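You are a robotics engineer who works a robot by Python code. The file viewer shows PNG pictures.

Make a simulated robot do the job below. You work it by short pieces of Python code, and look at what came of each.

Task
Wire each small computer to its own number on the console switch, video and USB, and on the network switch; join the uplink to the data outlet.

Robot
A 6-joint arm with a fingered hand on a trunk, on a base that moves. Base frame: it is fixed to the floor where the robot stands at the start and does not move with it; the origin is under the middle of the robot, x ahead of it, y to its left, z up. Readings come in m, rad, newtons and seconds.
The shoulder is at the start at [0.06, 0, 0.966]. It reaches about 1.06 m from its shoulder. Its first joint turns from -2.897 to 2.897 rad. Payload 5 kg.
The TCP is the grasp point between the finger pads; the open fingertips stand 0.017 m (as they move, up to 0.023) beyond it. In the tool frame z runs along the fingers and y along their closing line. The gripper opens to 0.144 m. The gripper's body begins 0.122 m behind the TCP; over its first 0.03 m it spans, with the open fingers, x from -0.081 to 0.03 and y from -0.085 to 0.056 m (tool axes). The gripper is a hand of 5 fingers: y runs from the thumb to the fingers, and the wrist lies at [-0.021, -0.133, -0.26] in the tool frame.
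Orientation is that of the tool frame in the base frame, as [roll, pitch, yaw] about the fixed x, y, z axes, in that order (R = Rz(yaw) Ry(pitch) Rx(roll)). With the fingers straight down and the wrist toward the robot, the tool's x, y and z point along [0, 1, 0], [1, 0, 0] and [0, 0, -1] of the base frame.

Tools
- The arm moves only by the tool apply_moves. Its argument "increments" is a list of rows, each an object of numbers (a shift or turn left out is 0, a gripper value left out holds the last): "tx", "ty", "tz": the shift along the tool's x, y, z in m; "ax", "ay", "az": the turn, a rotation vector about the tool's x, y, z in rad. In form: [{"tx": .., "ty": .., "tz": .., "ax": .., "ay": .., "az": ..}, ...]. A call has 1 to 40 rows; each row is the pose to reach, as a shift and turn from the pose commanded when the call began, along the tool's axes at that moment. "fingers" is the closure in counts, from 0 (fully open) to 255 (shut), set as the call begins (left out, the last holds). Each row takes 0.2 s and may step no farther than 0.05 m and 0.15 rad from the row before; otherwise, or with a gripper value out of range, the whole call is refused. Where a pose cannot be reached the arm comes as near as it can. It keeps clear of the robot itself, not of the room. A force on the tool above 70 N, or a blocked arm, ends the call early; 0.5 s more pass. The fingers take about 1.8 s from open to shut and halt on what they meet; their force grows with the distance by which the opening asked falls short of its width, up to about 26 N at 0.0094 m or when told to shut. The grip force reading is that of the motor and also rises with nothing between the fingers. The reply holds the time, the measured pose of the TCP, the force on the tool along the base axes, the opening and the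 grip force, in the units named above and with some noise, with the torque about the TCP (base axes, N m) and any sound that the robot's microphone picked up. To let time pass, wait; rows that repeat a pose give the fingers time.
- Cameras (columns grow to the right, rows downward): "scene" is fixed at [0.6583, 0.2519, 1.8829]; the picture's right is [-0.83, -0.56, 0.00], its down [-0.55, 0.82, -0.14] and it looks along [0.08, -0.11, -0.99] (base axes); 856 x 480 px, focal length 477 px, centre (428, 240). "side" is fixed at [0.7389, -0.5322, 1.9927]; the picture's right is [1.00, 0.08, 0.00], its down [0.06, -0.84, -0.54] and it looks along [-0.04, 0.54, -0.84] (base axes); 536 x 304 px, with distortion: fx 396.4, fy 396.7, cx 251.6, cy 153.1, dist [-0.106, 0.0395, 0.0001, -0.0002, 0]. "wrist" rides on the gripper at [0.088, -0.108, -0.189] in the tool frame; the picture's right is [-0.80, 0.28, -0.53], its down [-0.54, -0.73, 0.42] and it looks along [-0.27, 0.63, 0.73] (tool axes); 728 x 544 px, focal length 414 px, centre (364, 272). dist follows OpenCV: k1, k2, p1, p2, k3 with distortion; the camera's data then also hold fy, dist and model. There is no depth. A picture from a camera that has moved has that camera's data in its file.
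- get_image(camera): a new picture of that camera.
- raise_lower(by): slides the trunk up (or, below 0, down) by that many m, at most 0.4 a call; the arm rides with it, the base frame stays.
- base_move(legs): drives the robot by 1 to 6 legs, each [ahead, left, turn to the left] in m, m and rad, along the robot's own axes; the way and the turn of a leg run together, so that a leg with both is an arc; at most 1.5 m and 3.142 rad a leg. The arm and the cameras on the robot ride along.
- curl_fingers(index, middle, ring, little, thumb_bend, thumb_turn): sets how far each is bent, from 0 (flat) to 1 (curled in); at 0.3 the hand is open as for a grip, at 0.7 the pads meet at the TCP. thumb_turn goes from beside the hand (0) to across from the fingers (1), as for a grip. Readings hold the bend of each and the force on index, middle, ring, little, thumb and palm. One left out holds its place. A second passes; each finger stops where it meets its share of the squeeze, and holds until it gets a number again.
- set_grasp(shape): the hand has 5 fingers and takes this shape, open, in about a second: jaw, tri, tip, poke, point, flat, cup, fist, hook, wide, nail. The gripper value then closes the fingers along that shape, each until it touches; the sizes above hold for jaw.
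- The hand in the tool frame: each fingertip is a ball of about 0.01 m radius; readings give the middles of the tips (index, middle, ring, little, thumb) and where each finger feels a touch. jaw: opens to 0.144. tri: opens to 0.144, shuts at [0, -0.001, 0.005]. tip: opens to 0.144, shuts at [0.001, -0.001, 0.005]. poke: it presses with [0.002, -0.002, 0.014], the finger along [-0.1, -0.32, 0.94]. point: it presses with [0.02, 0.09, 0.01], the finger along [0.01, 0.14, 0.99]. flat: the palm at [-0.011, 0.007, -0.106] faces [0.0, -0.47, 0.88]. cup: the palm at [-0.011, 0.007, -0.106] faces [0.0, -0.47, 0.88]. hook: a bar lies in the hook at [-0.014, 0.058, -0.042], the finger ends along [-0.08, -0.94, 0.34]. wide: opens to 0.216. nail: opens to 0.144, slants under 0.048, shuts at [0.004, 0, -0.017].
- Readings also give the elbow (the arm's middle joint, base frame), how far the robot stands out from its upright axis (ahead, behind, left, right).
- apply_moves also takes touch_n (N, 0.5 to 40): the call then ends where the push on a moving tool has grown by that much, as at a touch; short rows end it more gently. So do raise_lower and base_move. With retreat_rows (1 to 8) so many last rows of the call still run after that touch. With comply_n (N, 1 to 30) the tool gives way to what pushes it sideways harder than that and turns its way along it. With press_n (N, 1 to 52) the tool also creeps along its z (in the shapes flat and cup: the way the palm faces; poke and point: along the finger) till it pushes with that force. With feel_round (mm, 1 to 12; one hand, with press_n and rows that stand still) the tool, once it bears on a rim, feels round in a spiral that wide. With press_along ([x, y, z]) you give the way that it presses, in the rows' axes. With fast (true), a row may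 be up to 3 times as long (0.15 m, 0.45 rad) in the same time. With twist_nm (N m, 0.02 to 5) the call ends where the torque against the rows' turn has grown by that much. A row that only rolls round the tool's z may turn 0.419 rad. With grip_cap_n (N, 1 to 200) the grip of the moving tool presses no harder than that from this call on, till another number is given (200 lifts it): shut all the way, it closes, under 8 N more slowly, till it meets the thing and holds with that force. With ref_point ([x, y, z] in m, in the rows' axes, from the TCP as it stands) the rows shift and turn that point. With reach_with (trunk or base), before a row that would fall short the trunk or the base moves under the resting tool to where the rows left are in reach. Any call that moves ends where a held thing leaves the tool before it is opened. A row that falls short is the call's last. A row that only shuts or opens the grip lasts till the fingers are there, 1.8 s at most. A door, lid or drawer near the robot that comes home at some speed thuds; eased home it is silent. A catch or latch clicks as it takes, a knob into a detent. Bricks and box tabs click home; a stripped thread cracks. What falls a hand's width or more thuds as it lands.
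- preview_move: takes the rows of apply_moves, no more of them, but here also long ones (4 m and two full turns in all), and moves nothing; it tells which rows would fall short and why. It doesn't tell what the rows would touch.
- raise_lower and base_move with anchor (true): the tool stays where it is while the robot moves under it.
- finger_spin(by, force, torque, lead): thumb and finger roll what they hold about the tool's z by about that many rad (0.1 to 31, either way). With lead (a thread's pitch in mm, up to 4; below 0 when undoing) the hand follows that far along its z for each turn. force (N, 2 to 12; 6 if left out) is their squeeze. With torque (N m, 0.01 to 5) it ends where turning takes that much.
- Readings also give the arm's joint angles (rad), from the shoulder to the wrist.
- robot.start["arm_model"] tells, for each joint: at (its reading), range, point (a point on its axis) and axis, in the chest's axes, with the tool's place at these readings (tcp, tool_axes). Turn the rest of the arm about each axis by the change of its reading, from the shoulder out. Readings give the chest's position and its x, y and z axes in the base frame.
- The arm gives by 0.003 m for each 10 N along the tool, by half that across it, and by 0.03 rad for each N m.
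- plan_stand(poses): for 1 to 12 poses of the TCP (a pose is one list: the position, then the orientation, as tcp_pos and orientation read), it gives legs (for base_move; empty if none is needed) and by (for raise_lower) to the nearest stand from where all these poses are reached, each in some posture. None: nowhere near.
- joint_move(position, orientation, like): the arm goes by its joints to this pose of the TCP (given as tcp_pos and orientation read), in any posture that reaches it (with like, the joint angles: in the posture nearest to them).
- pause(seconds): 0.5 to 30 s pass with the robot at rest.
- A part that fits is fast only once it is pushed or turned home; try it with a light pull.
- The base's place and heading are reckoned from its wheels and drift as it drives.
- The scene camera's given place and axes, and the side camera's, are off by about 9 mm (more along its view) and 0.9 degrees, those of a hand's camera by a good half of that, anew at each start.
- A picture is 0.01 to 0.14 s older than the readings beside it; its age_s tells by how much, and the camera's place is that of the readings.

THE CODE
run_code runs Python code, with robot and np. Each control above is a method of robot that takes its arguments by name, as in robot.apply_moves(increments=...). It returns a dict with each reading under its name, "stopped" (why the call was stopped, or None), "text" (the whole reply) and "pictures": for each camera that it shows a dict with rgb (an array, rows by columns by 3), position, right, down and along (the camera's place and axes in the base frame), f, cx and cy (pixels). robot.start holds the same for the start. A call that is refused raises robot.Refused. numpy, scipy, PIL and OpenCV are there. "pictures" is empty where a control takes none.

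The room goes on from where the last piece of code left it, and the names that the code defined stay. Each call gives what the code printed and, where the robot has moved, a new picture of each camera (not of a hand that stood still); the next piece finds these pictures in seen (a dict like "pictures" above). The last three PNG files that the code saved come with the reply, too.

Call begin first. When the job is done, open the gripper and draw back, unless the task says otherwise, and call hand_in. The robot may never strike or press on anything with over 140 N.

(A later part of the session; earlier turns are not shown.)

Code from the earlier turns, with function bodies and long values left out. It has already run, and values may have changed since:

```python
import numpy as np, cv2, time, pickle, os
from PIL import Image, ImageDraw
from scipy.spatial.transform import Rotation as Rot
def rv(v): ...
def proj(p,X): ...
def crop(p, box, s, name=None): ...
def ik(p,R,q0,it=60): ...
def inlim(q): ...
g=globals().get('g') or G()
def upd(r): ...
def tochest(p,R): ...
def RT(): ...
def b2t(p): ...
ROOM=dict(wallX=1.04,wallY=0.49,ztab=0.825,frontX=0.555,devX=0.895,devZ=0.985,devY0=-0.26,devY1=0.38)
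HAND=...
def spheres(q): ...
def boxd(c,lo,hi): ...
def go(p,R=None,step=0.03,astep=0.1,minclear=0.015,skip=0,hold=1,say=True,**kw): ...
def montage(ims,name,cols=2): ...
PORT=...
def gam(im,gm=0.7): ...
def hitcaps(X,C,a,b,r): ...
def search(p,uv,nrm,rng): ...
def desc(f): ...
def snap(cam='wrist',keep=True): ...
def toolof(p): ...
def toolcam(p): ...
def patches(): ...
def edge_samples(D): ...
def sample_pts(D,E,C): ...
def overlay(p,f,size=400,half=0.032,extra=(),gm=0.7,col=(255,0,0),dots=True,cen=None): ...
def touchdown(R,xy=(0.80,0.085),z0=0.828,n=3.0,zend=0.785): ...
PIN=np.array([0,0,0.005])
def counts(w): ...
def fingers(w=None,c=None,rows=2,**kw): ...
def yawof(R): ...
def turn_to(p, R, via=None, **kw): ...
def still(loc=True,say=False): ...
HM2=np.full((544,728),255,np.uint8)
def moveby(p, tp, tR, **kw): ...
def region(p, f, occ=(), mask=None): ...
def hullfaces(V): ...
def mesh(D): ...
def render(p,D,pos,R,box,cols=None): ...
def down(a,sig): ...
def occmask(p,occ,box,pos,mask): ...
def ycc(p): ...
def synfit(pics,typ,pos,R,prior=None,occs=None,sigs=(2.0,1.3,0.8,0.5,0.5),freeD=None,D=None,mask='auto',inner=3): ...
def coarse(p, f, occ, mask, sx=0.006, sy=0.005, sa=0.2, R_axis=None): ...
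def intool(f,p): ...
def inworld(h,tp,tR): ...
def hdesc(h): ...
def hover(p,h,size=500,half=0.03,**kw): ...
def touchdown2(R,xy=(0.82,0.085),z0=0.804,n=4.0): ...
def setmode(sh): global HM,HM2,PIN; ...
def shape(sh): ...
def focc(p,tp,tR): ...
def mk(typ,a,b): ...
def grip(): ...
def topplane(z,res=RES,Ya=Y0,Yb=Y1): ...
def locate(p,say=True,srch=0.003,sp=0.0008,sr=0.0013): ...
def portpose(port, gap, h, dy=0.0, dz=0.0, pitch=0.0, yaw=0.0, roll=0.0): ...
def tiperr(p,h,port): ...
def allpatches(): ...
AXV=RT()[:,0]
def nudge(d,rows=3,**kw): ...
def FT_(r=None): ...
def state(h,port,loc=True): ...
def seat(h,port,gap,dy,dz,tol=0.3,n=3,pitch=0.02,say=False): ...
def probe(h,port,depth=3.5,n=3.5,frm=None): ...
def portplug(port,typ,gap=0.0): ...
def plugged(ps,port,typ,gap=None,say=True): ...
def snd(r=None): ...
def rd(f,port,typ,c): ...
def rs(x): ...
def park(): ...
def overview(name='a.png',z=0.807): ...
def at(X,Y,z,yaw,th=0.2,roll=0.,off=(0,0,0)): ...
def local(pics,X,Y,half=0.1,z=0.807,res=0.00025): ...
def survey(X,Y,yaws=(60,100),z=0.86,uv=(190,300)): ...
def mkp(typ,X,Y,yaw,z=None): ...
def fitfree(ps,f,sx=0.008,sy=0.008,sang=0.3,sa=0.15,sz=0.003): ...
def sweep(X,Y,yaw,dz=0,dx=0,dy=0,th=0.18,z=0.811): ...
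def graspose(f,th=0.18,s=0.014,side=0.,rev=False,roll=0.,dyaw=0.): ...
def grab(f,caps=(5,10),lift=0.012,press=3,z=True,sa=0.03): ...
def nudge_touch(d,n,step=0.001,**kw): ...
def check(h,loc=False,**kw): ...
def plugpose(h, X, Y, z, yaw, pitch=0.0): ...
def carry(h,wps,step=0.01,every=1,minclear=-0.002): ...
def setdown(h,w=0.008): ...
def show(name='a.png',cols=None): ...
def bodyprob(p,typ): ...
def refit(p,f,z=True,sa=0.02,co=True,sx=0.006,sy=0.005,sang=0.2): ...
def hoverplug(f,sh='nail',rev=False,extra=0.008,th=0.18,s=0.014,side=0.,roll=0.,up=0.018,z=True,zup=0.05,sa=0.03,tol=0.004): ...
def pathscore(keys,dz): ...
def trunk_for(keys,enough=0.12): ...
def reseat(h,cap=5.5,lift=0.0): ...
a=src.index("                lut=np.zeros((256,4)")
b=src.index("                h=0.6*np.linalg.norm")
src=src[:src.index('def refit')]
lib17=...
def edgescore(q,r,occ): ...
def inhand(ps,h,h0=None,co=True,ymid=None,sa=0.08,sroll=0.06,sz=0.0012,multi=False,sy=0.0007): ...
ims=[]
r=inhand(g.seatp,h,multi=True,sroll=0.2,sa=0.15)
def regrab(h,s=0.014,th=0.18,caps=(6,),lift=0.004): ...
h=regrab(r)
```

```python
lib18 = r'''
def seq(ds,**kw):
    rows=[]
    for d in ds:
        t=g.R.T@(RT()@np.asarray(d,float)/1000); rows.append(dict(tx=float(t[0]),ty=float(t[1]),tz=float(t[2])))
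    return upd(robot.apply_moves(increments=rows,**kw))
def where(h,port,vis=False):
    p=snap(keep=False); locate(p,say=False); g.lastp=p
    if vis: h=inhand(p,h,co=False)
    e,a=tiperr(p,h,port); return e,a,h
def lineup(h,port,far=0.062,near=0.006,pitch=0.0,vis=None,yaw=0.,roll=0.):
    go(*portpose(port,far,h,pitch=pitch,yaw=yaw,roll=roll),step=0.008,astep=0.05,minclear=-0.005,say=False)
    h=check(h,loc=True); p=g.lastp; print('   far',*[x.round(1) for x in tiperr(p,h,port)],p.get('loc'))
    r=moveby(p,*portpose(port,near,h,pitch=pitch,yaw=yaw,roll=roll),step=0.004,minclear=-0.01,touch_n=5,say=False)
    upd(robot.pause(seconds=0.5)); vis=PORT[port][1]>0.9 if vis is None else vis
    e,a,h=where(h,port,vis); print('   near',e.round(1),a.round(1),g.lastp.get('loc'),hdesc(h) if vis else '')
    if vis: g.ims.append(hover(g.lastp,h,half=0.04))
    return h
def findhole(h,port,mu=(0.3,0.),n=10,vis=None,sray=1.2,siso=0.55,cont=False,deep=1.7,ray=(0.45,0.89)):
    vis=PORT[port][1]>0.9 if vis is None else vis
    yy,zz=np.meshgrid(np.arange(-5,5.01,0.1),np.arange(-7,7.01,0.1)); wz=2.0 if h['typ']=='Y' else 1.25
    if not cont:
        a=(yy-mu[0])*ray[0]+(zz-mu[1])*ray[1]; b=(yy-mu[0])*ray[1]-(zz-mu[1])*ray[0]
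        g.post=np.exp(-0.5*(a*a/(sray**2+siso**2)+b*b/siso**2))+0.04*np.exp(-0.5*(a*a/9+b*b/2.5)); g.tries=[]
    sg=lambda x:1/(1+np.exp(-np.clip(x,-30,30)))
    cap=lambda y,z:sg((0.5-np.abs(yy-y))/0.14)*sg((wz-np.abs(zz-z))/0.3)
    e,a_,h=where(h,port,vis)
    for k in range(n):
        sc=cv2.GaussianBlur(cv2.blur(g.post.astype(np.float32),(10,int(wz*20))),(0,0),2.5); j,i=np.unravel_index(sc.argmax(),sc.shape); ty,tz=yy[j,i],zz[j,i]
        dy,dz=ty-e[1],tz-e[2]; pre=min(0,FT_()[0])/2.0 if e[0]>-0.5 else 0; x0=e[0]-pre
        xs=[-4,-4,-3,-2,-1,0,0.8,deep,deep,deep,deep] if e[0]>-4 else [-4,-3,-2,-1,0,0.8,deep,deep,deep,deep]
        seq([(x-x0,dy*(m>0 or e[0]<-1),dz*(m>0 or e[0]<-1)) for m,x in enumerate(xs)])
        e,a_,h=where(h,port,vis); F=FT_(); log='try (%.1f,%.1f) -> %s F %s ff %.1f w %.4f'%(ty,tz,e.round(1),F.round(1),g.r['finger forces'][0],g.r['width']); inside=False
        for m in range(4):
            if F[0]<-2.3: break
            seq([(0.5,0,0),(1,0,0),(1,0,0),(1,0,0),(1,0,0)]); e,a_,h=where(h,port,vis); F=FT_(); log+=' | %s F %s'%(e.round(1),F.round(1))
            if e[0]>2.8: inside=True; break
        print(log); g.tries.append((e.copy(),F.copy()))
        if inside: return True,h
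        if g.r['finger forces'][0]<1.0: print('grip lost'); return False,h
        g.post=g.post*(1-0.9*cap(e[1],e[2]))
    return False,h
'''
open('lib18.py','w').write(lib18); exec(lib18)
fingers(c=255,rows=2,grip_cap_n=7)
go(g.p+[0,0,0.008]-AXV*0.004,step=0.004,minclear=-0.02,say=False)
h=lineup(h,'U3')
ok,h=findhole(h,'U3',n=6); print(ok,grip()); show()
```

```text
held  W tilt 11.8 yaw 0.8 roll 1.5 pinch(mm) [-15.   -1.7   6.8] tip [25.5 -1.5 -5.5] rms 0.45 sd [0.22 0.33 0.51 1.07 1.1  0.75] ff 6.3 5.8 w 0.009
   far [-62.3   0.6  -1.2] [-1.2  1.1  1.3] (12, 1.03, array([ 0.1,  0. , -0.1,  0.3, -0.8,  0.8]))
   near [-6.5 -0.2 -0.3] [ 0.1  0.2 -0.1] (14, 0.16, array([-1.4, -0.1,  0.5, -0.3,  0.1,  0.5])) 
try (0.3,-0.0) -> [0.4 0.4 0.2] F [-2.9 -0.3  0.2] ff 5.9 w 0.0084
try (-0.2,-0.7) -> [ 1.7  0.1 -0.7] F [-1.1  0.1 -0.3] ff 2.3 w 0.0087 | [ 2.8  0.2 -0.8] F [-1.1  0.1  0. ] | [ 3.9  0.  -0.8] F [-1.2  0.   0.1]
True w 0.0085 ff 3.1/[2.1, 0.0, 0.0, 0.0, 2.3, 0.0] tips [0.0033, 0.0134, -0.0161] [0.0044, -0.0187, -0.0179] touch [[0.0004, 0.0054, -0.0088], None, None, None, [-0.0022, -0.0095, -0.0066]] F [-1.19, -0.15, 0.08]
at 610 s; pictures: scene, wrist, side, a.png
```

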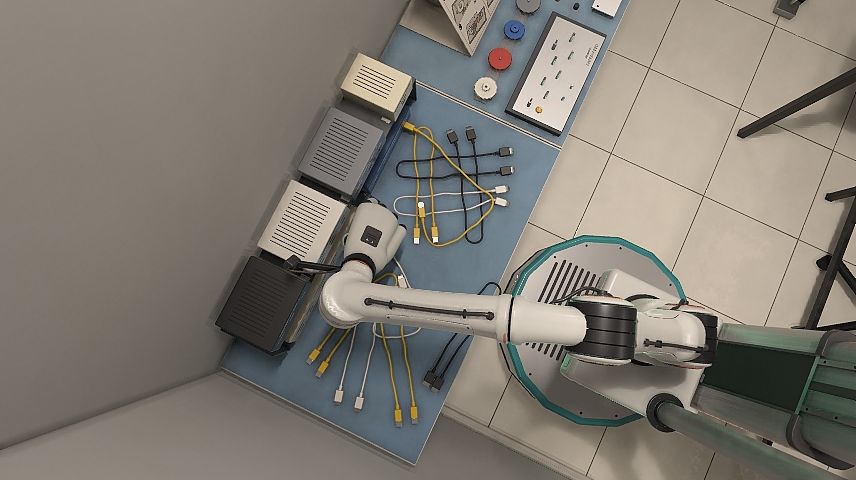

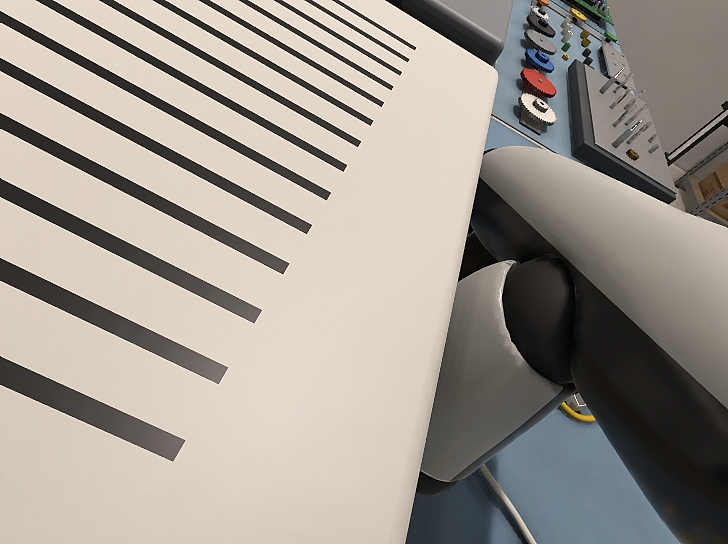

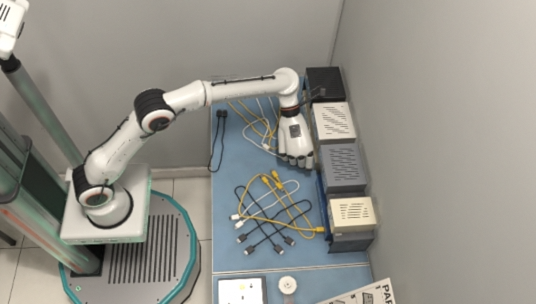

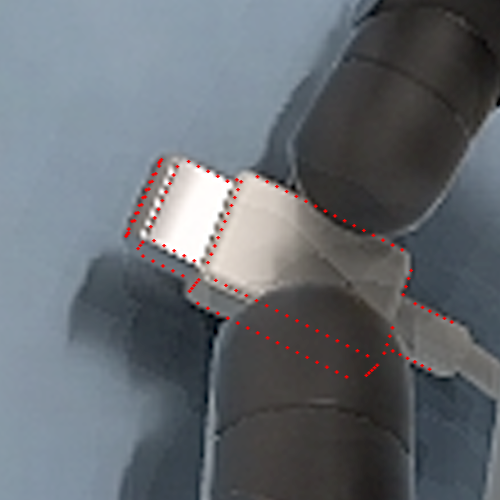

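```python
go(g.p-AXV*0.012,step=0.002,minclear=-0.03); print(grip())
go(g.p-AXV*0.055,step=0.005,minclear=-0.03); p=still(say=True); print(grip())
montage([hover(p,h,700,0.04),hover(p,h,700,0.04,dots=False)],'a.png')
```

```text
t 612.1 p [0.8503, 0.1979, 0.8085] o [3.114, -0.202, 0.169] F [0.1, -0.3, 0.2] w 0.0085 ff [1.9, 0.0, 0.1, 0.0, 2.1, 0.0] q [-0.349, 0.663, 0.0, 1.185, -1.218, 1.684, 1.614] stop None
w 0.0085 ff 3.0/[1.9, 0.0, 0.1, 0.0, 2.1, 0.0] tips [0.0033, 0.0134, -0.0161] [0.0044, -0.0187, -0.0179] touch [[-0.0001, 0.0057, -0.0077], None, None, None, [-0.0006, -0.0099, -0.0069]] F [0.1, -0.3, 0.2]
t 614.6 p [0.7939, 0.1886, 0.8087] o [3.114, -0.203, 0.169] F [-1.0, 0.0, 0.1] w 0.0083 ff [2.8, 0.0, 0.0, 0.0, 2.7, 0.0] q [-0.38, 0.503, 0.0, 1.438, -1.196, 1.616, 1.728] stop None
locate (12, 1.03, array([ 0.5, -0. , -0.4,  1.1, -0.4, -0. ]))
w 0.0083 ff 3.7/[2.7, 0.0, 0.0, 0.0, 2.7, 0.0] tips [0.0033, 0.0134, -0.0161] [0.0039, -0.018, -0.0177] touch [[-0.0011, 0.0065, -0.0066], None, None, None, [-0.0032, -0.0096, -0.0075]] F [-0.01, 0.17, 0.14]
at 615 s; pictures: scene, wrist, side, a.png
```

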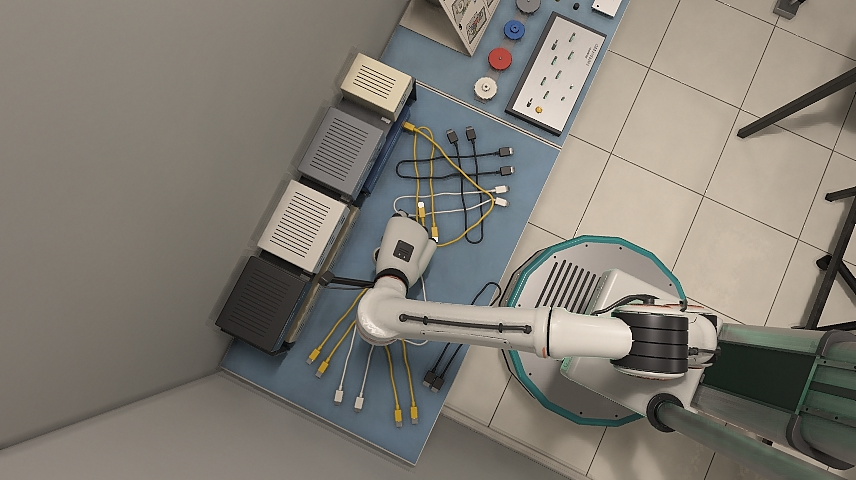

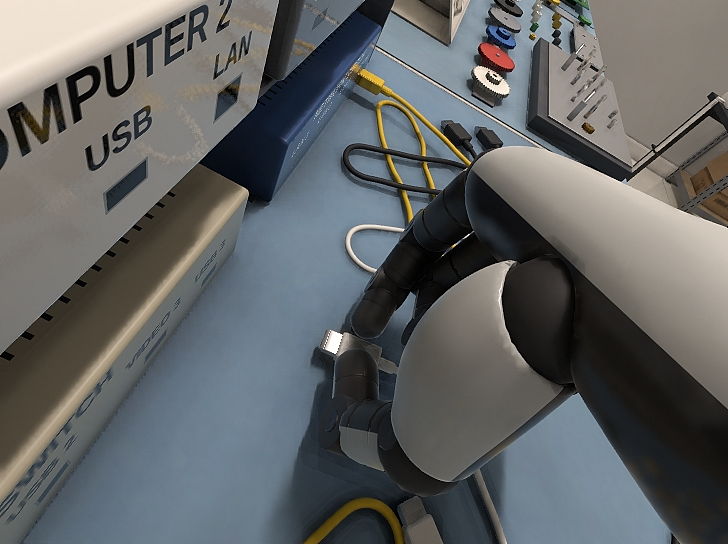

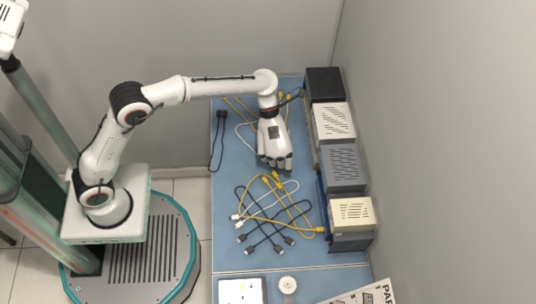

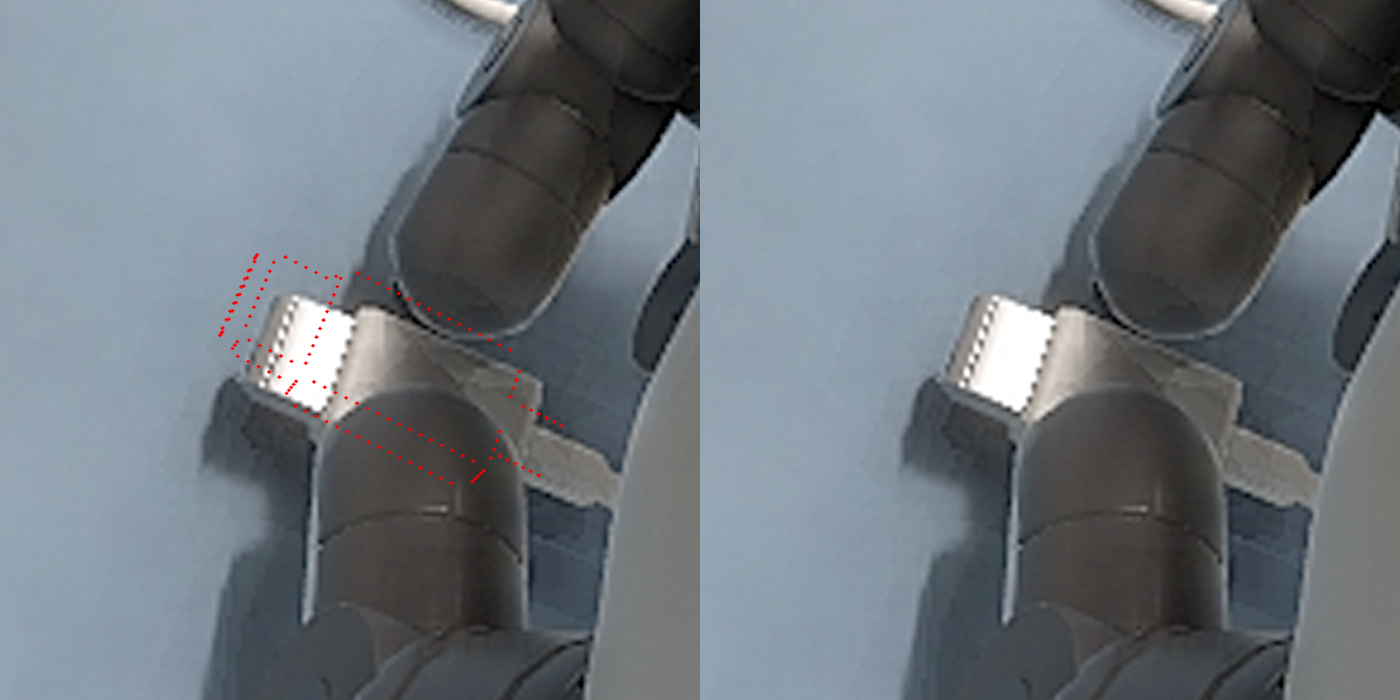

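```python
import time
p=still(); print(grip()); print(b2t(g.p+g.R@PIN))
ps=snap('scene',keep=False); pd=snap('side',keep=False)
Image.fromarray(gam(p['rgb'],0.75)).resize((1092,816)).save('a.png')
montage([ps,pd],'b.png',1)
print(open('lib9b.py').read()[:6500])
```

```text
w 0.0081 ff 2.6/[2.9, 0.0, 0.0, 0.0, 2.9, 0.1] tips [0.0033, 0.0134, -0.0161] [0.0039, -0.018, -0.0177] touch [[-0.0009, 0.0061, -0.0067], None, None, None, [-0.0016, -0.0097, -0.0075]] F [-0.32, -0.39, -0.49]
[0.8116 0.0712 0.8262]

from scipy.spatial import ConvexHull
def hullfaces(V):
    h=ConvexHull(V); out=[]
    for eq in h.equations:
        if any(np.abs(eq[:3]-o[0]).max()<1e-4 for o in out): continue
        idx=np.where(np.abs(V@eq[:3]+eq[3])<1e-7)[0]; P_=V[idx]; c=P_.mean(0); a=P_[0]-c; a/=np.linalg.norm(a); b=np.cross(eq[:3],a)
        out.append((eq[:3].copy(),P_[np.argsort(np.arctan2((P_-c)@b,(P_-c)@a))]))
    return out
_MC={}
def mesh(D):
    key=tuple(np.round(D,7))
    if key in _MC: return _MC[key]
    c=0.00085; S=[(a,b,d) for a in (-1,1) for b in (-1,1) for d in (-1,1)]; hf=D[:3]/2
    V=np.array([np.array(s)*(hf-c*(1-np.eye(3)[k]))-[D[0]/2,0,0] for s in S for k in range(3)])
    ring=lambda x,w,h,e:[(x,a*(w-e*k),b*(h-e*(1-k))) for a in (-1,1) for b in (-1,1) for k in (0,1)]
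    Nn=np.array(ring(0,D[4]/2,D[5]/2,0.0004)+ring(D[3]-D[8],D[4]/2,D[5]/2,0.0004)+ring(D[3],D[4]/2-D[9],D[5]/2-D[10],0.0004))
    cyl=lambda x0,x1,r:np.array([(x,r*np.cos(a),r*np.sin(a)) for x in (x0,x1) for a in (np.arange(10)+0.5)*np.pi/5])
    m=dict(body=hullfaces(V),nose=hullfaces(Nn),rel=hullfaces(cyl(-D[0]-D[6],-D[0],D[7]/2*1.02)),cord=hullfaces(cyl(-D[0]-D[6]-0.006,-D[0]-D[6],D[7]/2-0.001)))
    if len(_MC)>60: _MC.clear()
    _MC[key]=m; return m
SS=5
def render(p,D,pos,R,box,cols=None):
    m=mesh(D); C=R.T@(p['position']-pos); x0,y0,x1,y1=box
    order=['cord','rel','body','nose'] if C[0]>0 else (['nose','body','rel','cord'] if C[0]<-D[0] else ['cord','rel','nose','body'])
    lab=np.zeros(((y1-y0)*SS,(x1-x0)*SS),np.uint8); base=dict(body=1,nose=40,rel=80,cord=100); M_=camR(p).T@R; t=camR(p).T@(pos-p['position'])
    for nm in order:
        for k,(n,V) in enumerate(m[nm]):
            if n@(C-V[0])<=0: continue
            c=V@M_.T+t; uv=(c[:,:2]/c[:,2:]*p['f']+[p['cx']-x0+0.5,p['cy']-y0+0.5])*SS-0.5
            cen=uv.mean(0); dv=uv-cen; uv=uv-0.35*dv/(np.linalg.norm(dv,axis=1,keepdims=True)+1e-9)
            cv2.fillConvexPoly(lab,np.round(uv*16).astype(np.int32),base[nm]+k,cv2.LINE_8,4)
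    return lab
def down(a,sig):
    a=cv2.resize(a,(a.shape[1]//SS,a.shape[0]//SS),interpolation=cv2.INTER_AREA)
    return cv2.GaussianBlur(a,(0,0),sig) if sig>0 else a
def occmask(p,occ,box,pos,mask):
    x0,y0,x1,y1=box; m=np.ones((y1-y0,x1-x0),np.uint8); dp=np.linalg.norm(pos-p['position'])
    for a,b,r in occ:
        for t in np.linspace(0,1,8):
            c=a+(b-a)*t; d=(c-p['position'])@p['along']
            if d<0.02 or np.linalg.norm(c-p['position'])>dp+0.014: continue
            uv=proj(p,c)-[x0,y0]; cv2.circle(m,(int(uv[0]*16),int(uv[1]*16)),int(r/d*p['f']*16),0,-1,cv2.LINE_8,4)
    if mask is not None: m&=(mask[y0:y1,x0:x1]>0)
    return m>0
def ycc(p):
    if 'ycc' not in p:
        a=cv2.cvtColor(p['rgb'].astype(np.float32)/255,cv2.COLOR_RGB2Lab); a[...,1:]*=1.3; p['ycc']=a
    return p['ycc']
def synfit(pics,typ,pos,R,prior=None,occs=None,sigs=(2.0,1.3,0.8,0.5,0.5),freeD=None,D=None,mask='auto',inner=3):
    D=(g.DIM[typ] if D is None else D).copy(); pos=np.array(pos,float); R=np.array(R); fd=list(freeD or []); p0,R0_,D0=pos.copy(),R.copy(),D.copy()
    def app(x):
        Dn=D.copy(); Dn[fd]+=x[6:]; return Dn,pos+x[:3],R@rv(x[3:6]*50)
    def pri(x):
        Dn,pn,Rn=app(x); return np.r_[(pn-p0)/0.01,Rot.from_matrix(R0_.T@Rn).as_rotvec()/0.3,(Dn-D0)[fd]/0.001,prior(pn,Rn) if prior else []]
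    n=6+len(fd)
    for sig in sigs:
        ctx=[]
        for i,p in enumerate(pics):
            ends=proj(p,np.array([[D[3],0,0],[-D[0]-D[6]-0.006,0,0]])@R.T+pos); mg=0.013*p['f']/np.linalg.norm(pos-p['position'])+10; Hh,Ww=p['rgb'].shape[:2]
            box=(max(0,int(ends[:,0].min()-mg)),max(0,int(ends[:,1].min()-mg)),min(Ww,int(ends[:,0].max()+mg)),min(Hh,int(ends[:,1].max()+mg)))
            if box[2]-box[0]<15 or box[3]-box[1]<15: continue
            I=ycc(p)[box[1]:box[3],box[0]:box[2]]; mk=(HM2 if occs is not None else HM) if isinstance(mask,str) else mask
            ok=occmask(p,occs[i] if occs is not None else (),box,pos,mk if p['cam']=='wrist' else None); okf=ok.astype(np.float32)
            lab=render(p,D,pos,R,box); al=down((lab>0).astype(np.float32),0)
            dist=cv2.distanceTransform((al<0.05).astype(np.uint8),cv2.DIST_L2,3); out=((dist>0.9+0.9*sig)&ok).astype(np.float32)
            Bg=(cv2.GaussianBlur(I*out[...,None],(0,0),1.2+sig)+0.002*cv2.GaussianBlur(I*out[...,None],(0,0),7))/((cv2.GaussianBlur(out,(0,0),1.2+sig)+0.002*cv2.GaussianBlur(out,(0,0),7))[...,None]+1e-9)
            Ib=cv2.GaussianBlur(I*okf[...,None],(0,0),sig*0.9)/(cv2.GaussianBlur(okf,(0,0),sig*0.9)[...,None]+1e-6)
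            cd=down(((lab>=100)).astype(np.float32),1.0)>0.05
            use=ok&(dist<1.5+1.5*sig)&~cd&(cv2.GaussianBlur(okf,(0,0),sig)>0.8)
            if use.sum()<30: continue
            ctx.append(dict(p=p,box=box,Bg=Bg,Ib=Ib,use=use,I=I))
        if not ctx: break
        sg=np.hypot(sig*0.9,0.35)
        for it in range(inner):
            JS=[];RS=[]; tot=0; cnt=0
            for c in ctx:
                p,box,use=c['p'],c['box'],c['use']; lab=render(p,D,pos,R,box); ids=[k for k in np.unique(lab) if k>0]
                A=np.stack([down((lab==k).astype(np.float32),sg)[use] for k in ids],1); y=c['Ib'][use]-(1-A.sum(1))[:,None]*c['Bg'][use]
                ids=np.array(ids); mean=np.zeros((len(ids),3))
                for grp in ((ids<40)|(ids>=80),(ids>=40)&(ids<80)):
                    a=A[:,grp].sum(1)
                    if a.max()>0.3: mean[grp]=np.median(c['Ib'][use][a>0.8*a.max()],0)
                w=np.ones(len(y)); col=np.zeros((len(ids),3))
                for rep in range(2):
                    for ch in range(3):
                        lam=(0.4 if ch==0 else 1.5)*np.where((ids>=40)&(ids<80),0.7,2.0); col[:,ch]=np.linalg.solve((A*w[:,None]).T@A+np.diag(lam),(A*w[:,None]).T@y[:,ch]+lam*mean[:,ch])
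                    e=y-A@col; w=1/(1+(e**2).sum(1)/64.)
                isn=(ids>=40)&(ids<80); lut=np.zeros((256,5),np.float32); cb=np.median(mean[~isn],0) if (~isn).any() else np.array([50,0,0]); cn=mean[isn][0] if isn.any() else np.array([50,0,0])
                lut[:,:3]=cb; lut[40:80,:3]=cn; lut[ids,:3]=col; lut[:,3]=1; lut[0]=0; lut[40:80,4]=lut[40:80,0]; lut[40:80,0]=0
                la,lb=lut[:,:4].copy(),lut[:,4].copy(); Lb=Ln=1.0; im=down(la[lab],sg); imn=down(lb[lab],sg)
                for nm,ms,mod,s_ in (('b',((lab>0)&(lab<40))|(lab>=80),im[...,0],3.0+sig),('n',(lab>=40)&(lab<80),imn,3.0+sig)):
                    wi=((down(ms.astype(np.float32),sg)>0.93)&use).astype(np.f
at 616 s; pictures: scene, wrist, side, a.png, b.png
```

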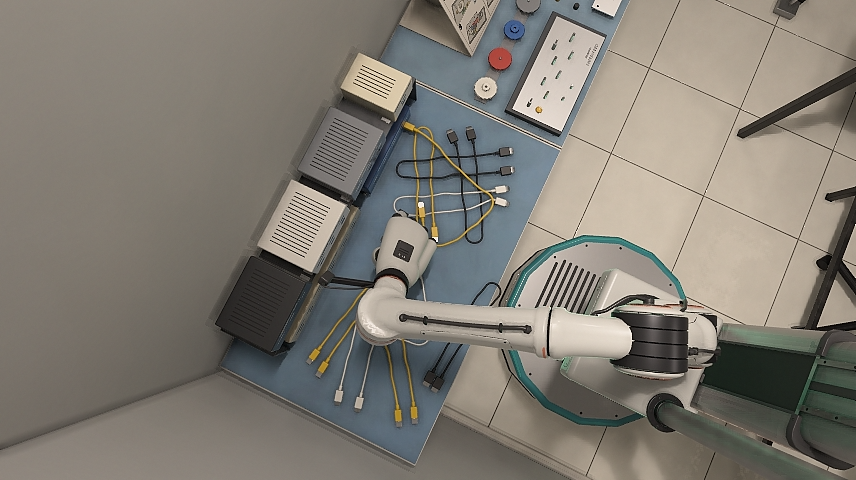

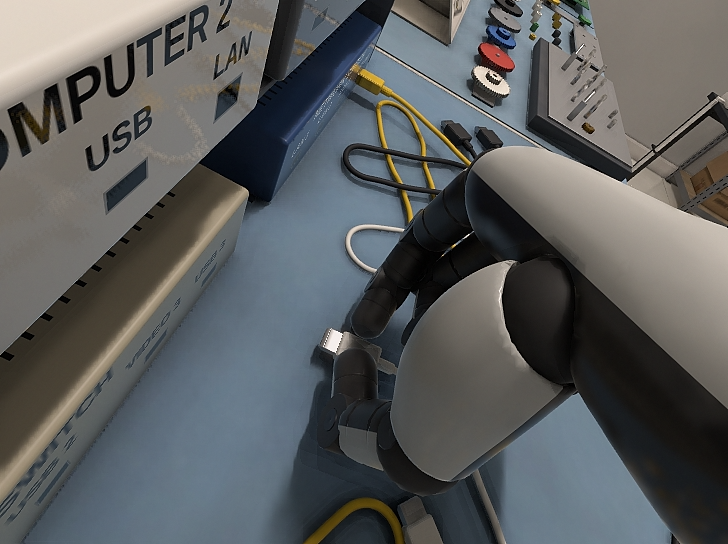

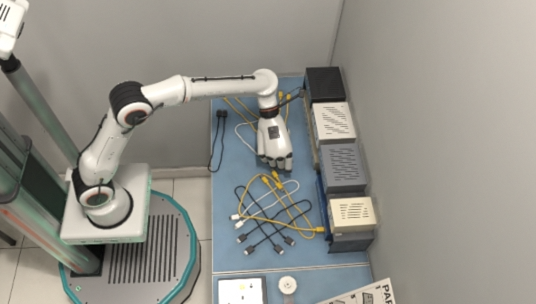

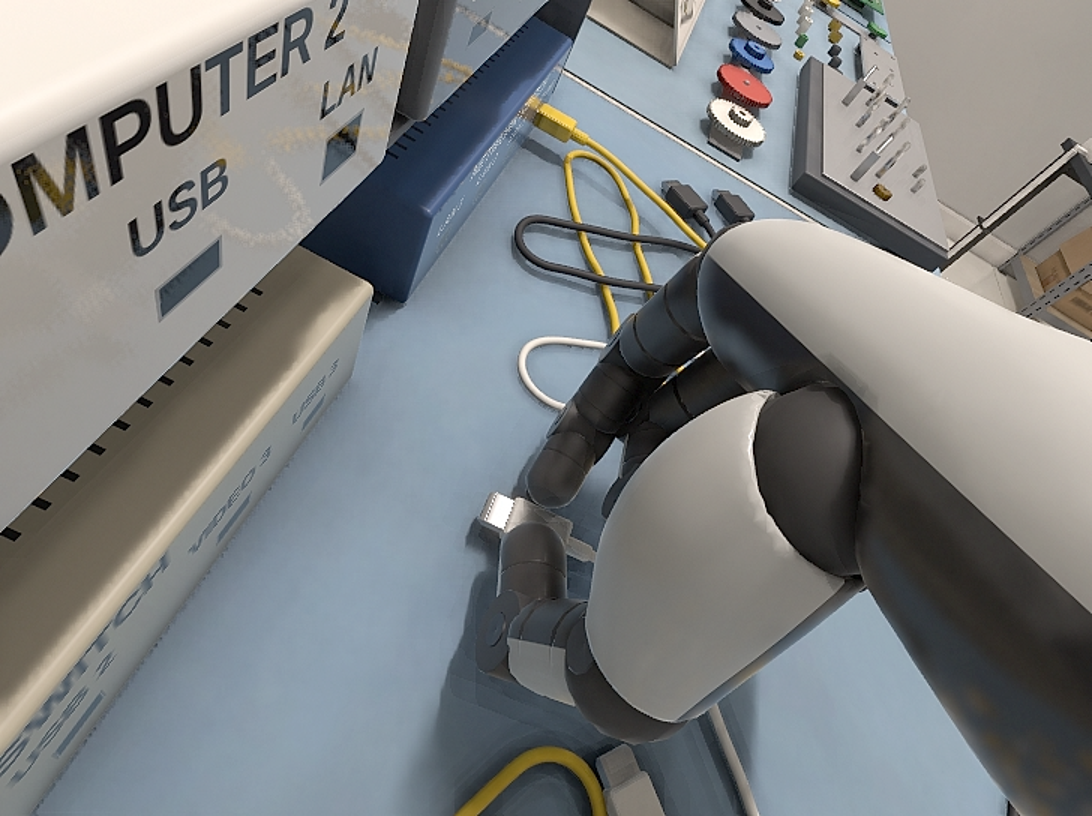

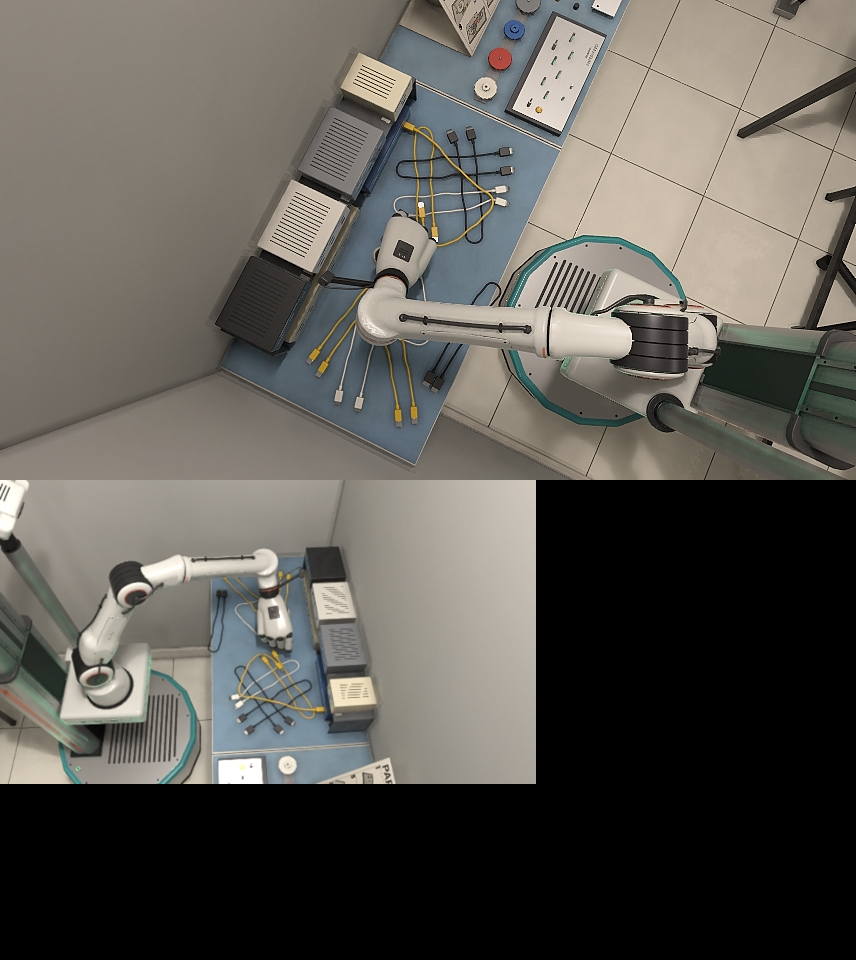

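```python
g.ims=[]
r=nudge_touch([0,0,-0.014],3.0); print('z %.4f'%b2t(g.p+g.R@PIN)[2],r['stopped'],grip())
g.ims.append(crop(snap(),(250,250,450,450),2.5))
r=nudge_touch([0,0,-0.004],3.0); print('z %.4f'%b2t(g.p+g.R@PIN)[2],r['stopped'],grip())
g.ims.append(crop(snap(),(250,250,450,450),2.5))
fingers(0.018,rows=3); print(grip())
g.ims.append(crop(snap(),(250,250,450,450),2.5))
show()
```

```text
z 0.8145 stopped in row 15: the force on the tool changed by as much as was asked; the commanded pose now lies on the row's line, as far along as the tool got w 0.0088 ff 4.4/[4.1, 0.1, 0.1, 0.0, 4.3, 0.1] tips [0.0042, 0.0137, -0.0158] [0.0043, -0.0189, -0.0182] touch [[0.0013, 0.0062, -0.0089], None, None, None, [-0.0004, -0.0102, -0.0086]] F [-1.2, 0.1, 0.5]
z 0.8145 stopped in row 4: the force on the tool changed by as much as was asked; the commanded pose now lies on the row's line, as far along as the tool got w 0.0084 ff 6.9/[7.1, 0.0, 0.0, 0.1, 6.9, 0.1] tips [0.0042, 0.0131, -0.0164] [0.0043, -0.0189, -0.0182] touch [[0.0, 0.0063, -0.0098], None, None, None, [-0.0008, -0.0099, -0.0087]] F [1.0, -0.8, 0.8]
w 0.0184 ff 0.1/[0.0, 0.0, 0.0, 0.0, 0.0, 0.0] tips [0.004, 0.0202, -0.0155] [0.0033, -0.0218, -0.019] touch None F [0.1, -0.17, 0.14]
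at 622 s; pictures: scene, wrist, side, a.png
```

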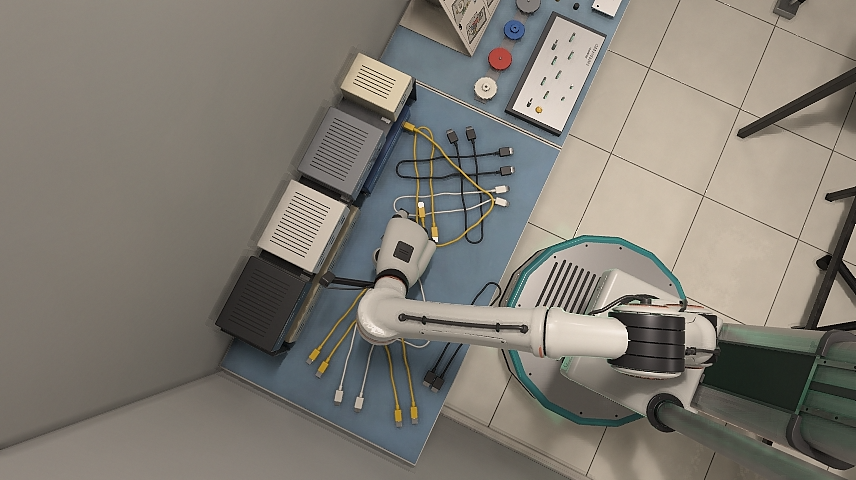

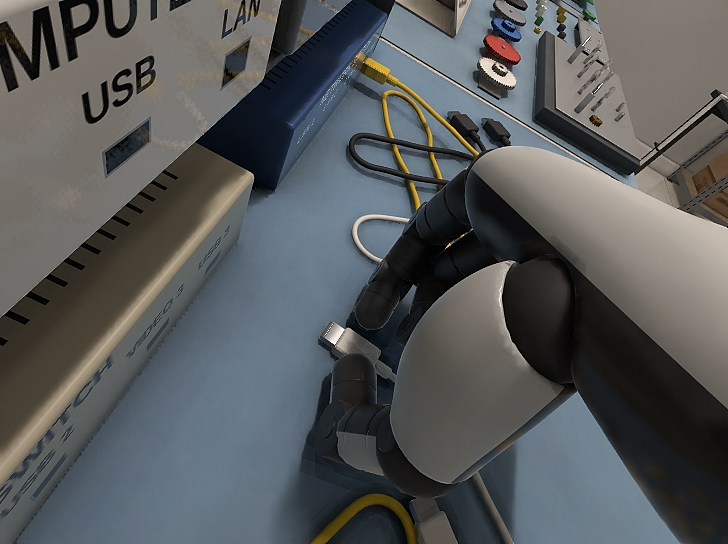

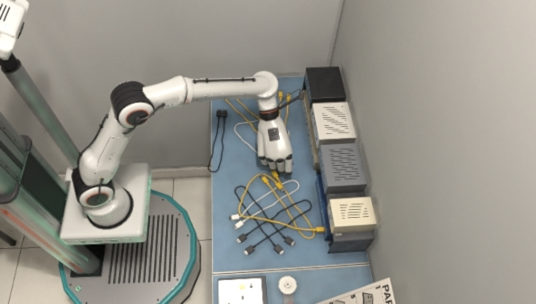

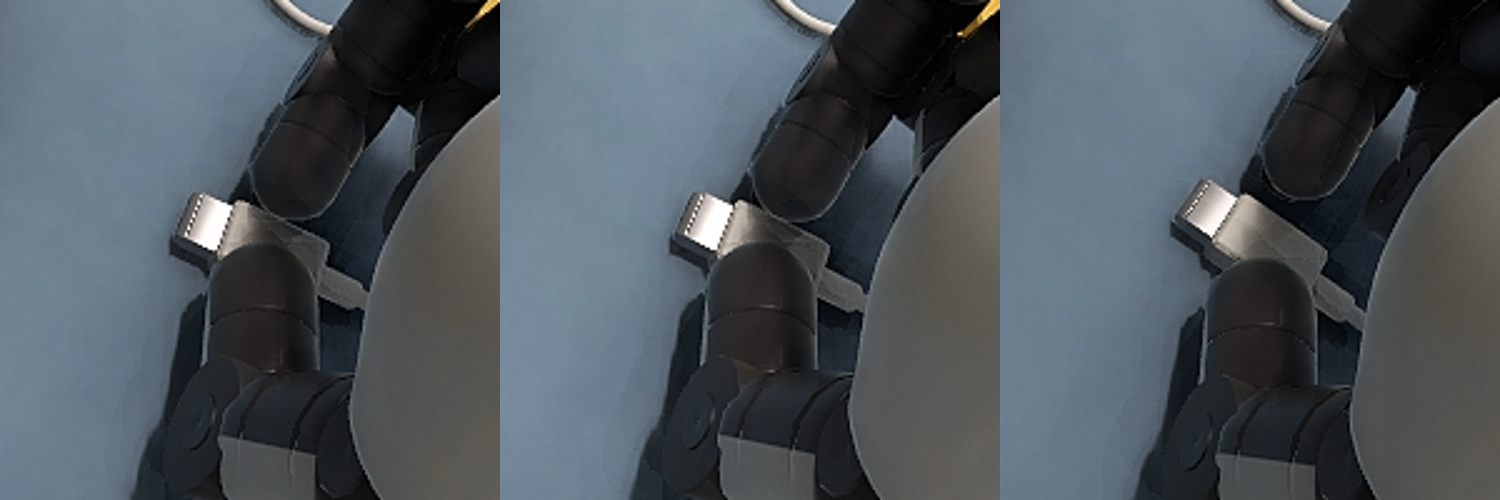

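```python
g.ims=[]
p=still(); f=inworld(h,*toolof(p)); f['R']=rv([0,0,g.psi+yawof(f['R'])-0.2]); f['pos'][2]=ROOM['ztab']+f['D'][2]/2
f=refit(p,f,sx=0.008,sy=0.01,sang=0.5); print(desc(f),f['moved']); g.ims.append(overlay(p,f,500,0.04))
def tipz():
    r=g.r; T=np.array(r['fingertips']); out=[(g.p+g.R@T[i])[2]-ROOM['ztab'] for i in (0,4)]
    tc=[None if (r['touch'] is None or r['touch'][i] is None) else np.array(r['touch'][i])-T[i] for i in (0,4)]
    return 'ballz %s touch-tip %s ff %s %s F %s w %s'%((np.array(out)*1000).round(1),[None if t is None else (t*1000).round(1).tolist() for t in tc],r['finger forces'][0],r['finger forces'][4],FT_().round(1),r['width'])
def pressdown(n,rows=5,**kw):
    return upd(robot.apply_moves(increments=[{}]*rows,press_n=n,press_along=[float(a) for a in g.R.T@np.array([0,0,-1.])],**kw))
for th in (0.18,0.0):
    p=still(); tp,tR=graspose(f,th,0.013); moveby(p,tp+[0,0,0.004],tR,minclear=-0.05,step=0.004,astep=0.05,say=False)
    nudge_touch([0,0,-0.008],3.0)
    for n in (3,8,14):
        pressdown(n); print(th,n,tipz())
    g.ims.append(crop(snap(),(250,250,450,450),2.5))
    nudge([0,0,0.008])
show()
```

```text
W pos [0.8268 0.0731 0.8048] yaw/pitch/roll [-7.4  0.  -0.2] n 1 rms 0.61 sd [0.08 0.23 0.29] (np.float64(0.0019857728768343), 0.06939310139677743)
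0.18 3 ballz [ 8.  10.9] touch-tip [None, [-5.7, 8.9, 11.6]] ff 0.0 2.9 F [-0.5  0.8  3.1] w 0.0179
0.18 8 ballz [ 8.5 10.3] touch-tip [[-5.8, -4.6, 10.0], [-4.7, 8.2, 11.4]] ff 1.7 5.3 F [-0.5  0.9  6.8] w 0.0187
0.18 14 ballz [ 9.2 10.4] touch-tip [[-0.4, -1.5, 10.2], [-6.4, 0.5, 9.0]] ff 4.8 9.1 F [-0.7  0.9 11.7] w 0.0174
0.0 3 ballz [ 9.6 10.8] touch-tip [[5.3, -6.5, 9.4], None] ff 2.7 0.0 F [-0.1 -0.6  2.5] w 0.0182
0.0 8 ballz [7.9 9.8] touch-tip [[5.5, -5.6, 10.4], None] ff 7.7 0.0 F [-1.2 -0.7  6.6] w 0.0188
0.0 14 ballz [ 9.9 10.4] touch-tip [[3.8, -7.4, 10.0], None] ff 14.5 0.0 F [-2.5 -0.9 12.6] w 0.0187
at 639 s; pictures: scene, wrist, side, a.png
```

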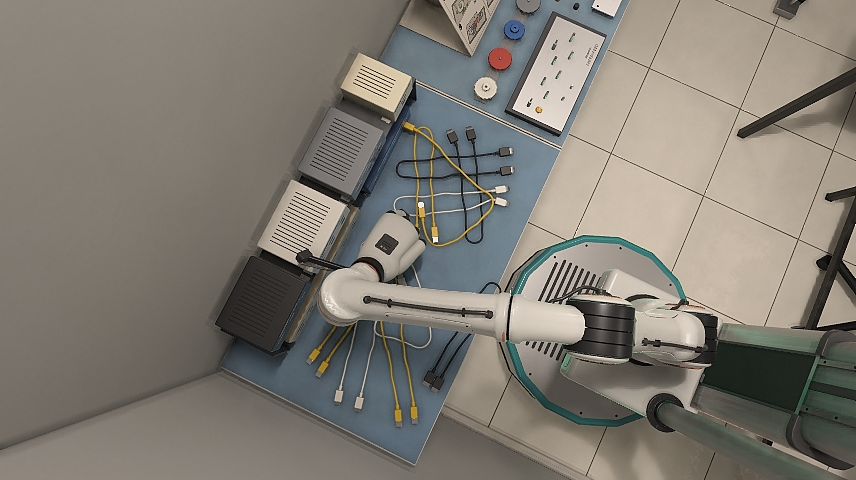

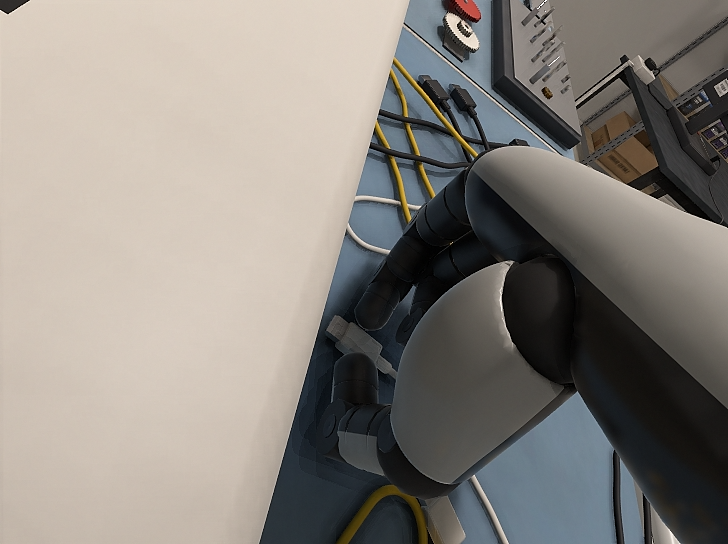

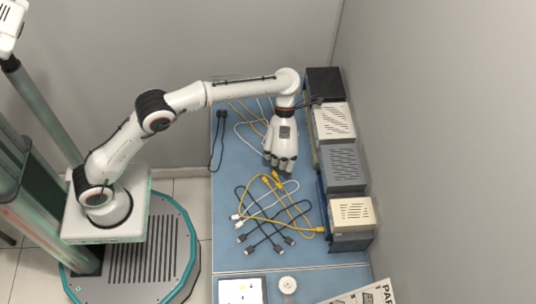

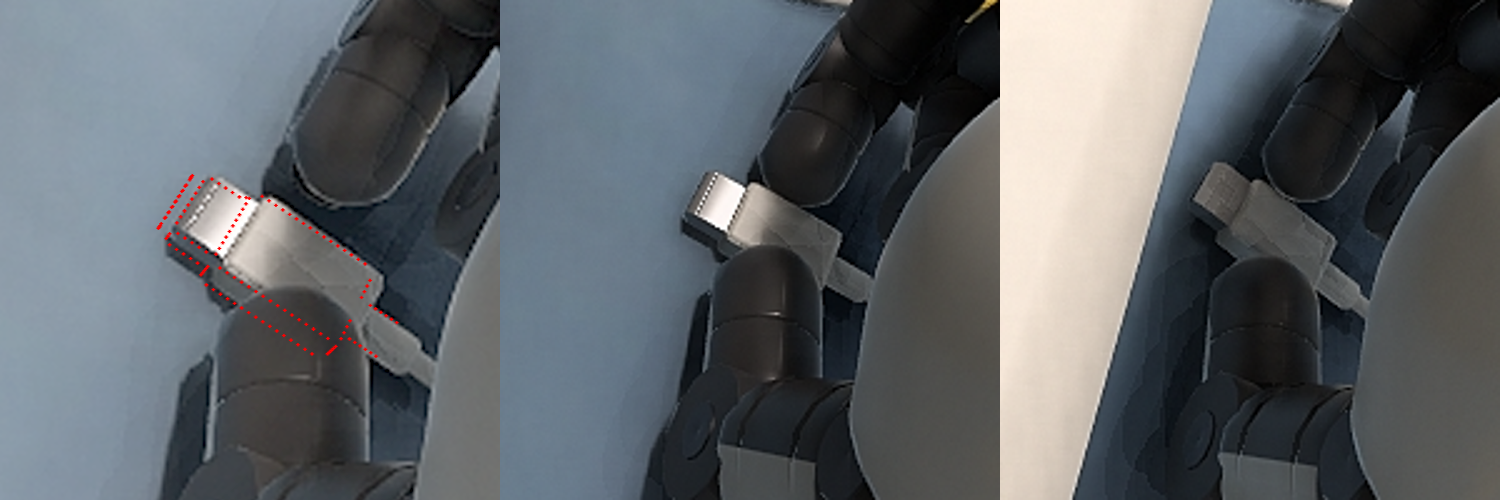

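```python
src=r'''
def clear2(q):
    # worst clearance of the two pinching fingers, and of all else
    S=spheres(q); out=[]
    for grp in (S[:4],S[4:]):
        best=(9,'','')
        for c,r,n in grp:
            c=b2t(c); Q=ROOM
            for nm,d in (('back',Q['wallX']-c[0]),('left',Q['wallY']-c[1]),('table',boxd(c,(Q['frontX'],-2,0.6),(2,2,Q['ztab']))),
                     ('dev',boxd(c,(Q['devX'],Q['devY0'],0.6),(2,Q['devY1'],Q['devZ']))),('other',boxd(c,(0.57,-2,0.6),(2,-0.31,0.88))),('card',boxd(c,(0.76,-0.7,0.6),(2,-0.33,1.06)))):
                if d-r<best[0]: best=(round(d-r,4),n,nm)
        out.append(best)
    return out
def checkpath(path,q=None,skip=0):
    q=g.q.copy() if q is None else q.copy(); worst=(9,'',''); wb=(9,'',''); lim=9; emax=0; jump=0; b0=clear2(q)[1][0]
    for p,R in path:
        q2,e=ik(*tochest(p,R),q); jump=max(jump,np.abs(q2-q).max()); q=q2
        emax=max(emax,e); lim=min(lim,inlim(q)); a,b=clear2(q); c=min(a,b)
        if c[0]<worst[0]: worst=c
        if b[0]<wb[0]: wb=b
    if wb[0]<min(g.bodymin,b0-0.002): worst=(-1,)+wb
    return dict(q=q,err=round(emax,4),lim=round(lim,3),jump=round(float(jump),3),clear=worst)
'''
open('lib19.py','w').write(src); exec(src); g.bodymin=-0.004
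print(ROOM,HAND); print(clear2(g.q))
tp,tR=graspose(f,0.18,0.013); go(tp+[0,0,0.012],tR,minclear=-0.05,step=0.004,astep=0.05,say=False); print(clear2(g.q))
p=still(); 
g.ims=[overlay(p,f,600,0.035,dots=False)]
for sx in (0,-0.002,-0.004):
    f1=dict(f); f1['pos']=f['pos']+f['R'][:,0]*sx
    f2=refit(p,f1,co=False); print(desc(f2),f2['moved'],f2['edge']); g.ims.append(overlay(p,f2,600,0.035))
show(cols=2)
```

```text
{'wallX': 1.028, 'wallY': 0.499, 'ztab': 0.8011, 'frontX': 0.555, 'devX': 0.899, 'devZ': 0.97, 'devY0': -0.26, 'devY1': 0.38} [((0.003, 0.018, -0.016), 0.009), ((0.003, -0.018, -0.018), 0.0105), ((0.003, 0.044, -0.025), 0.0115), ((0.003, -0.054, -0.025), 0.013), ((0.007, 0.06, -0.055), 0.015), ((0.008, -0.064, -0.077), 0.018), ((0.012, -0.045, -0.11), 0.024), ((0.018, 0.047, -0.118), 0.015), ((-0.019, 0.046, -0.045), 0.014), ((-0.019, 0.0, -0.042), 0.012), ((-0.045, 0.032, -0.052), 0.014), ((-0.042, -0.008, -0.055), 0.012), ((-0.068, 0.016, -0.067), 0.013), ((-0.062, -0.012, -0.07), 0.011), ((-0.07, 0.027, -0.124), 0.014), ((-0.022, 0.01, -0.135), 0.04), ((-0.02, -0.05, -0.16), 0.04), ((0.088, -0.115, -0.197), 0.028), ((0.04, -0.11, -0.21), 0.015)]
[(np.float64(0.0028), 'hand(0.003, 0.018, -0.016)', 'table'), (np.float64(-0.0038), 'hand(0.088, -0.115, -0.197)', 'dev')]
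[(np.float64(0.0091), 'hand(0.003, 0.018, -0.016)', 'table'), (np.float64(0.0205), 'hand(0.088, -0.115, -0.197)', 'dev')]
W pos [0.826  0.0711 0.8047] yaw/pitch/roll [-12.5  -0.   -0.1] n 1 rms 0.55 sd [0.11 0.2  0.28] (np.float64(0.0022146750022230374), 0.08901238214218371) 21.57525419713558
W pos [0.8243 0.0709 0.8048] yaw/pitch/roll [-14.   -0.1   0.1] n 1 rms 0.44 sd [0.12 0.19 0.29] (np.float64(0.0025329474501352414), 0.11570798276192691) 42.10731420954375
W pos [0.8229 0.0712 0.8048] yaw/pitch/roll [-14.1  -0.4   0.3] n 1 rms 0.52 sd [0.11 0.18 0.28] (np.float64(0.002459594023445304), 0.11773561642456518) 38.83095175864818
at 641 s; pictures: scene, wrist, side, a.png
```

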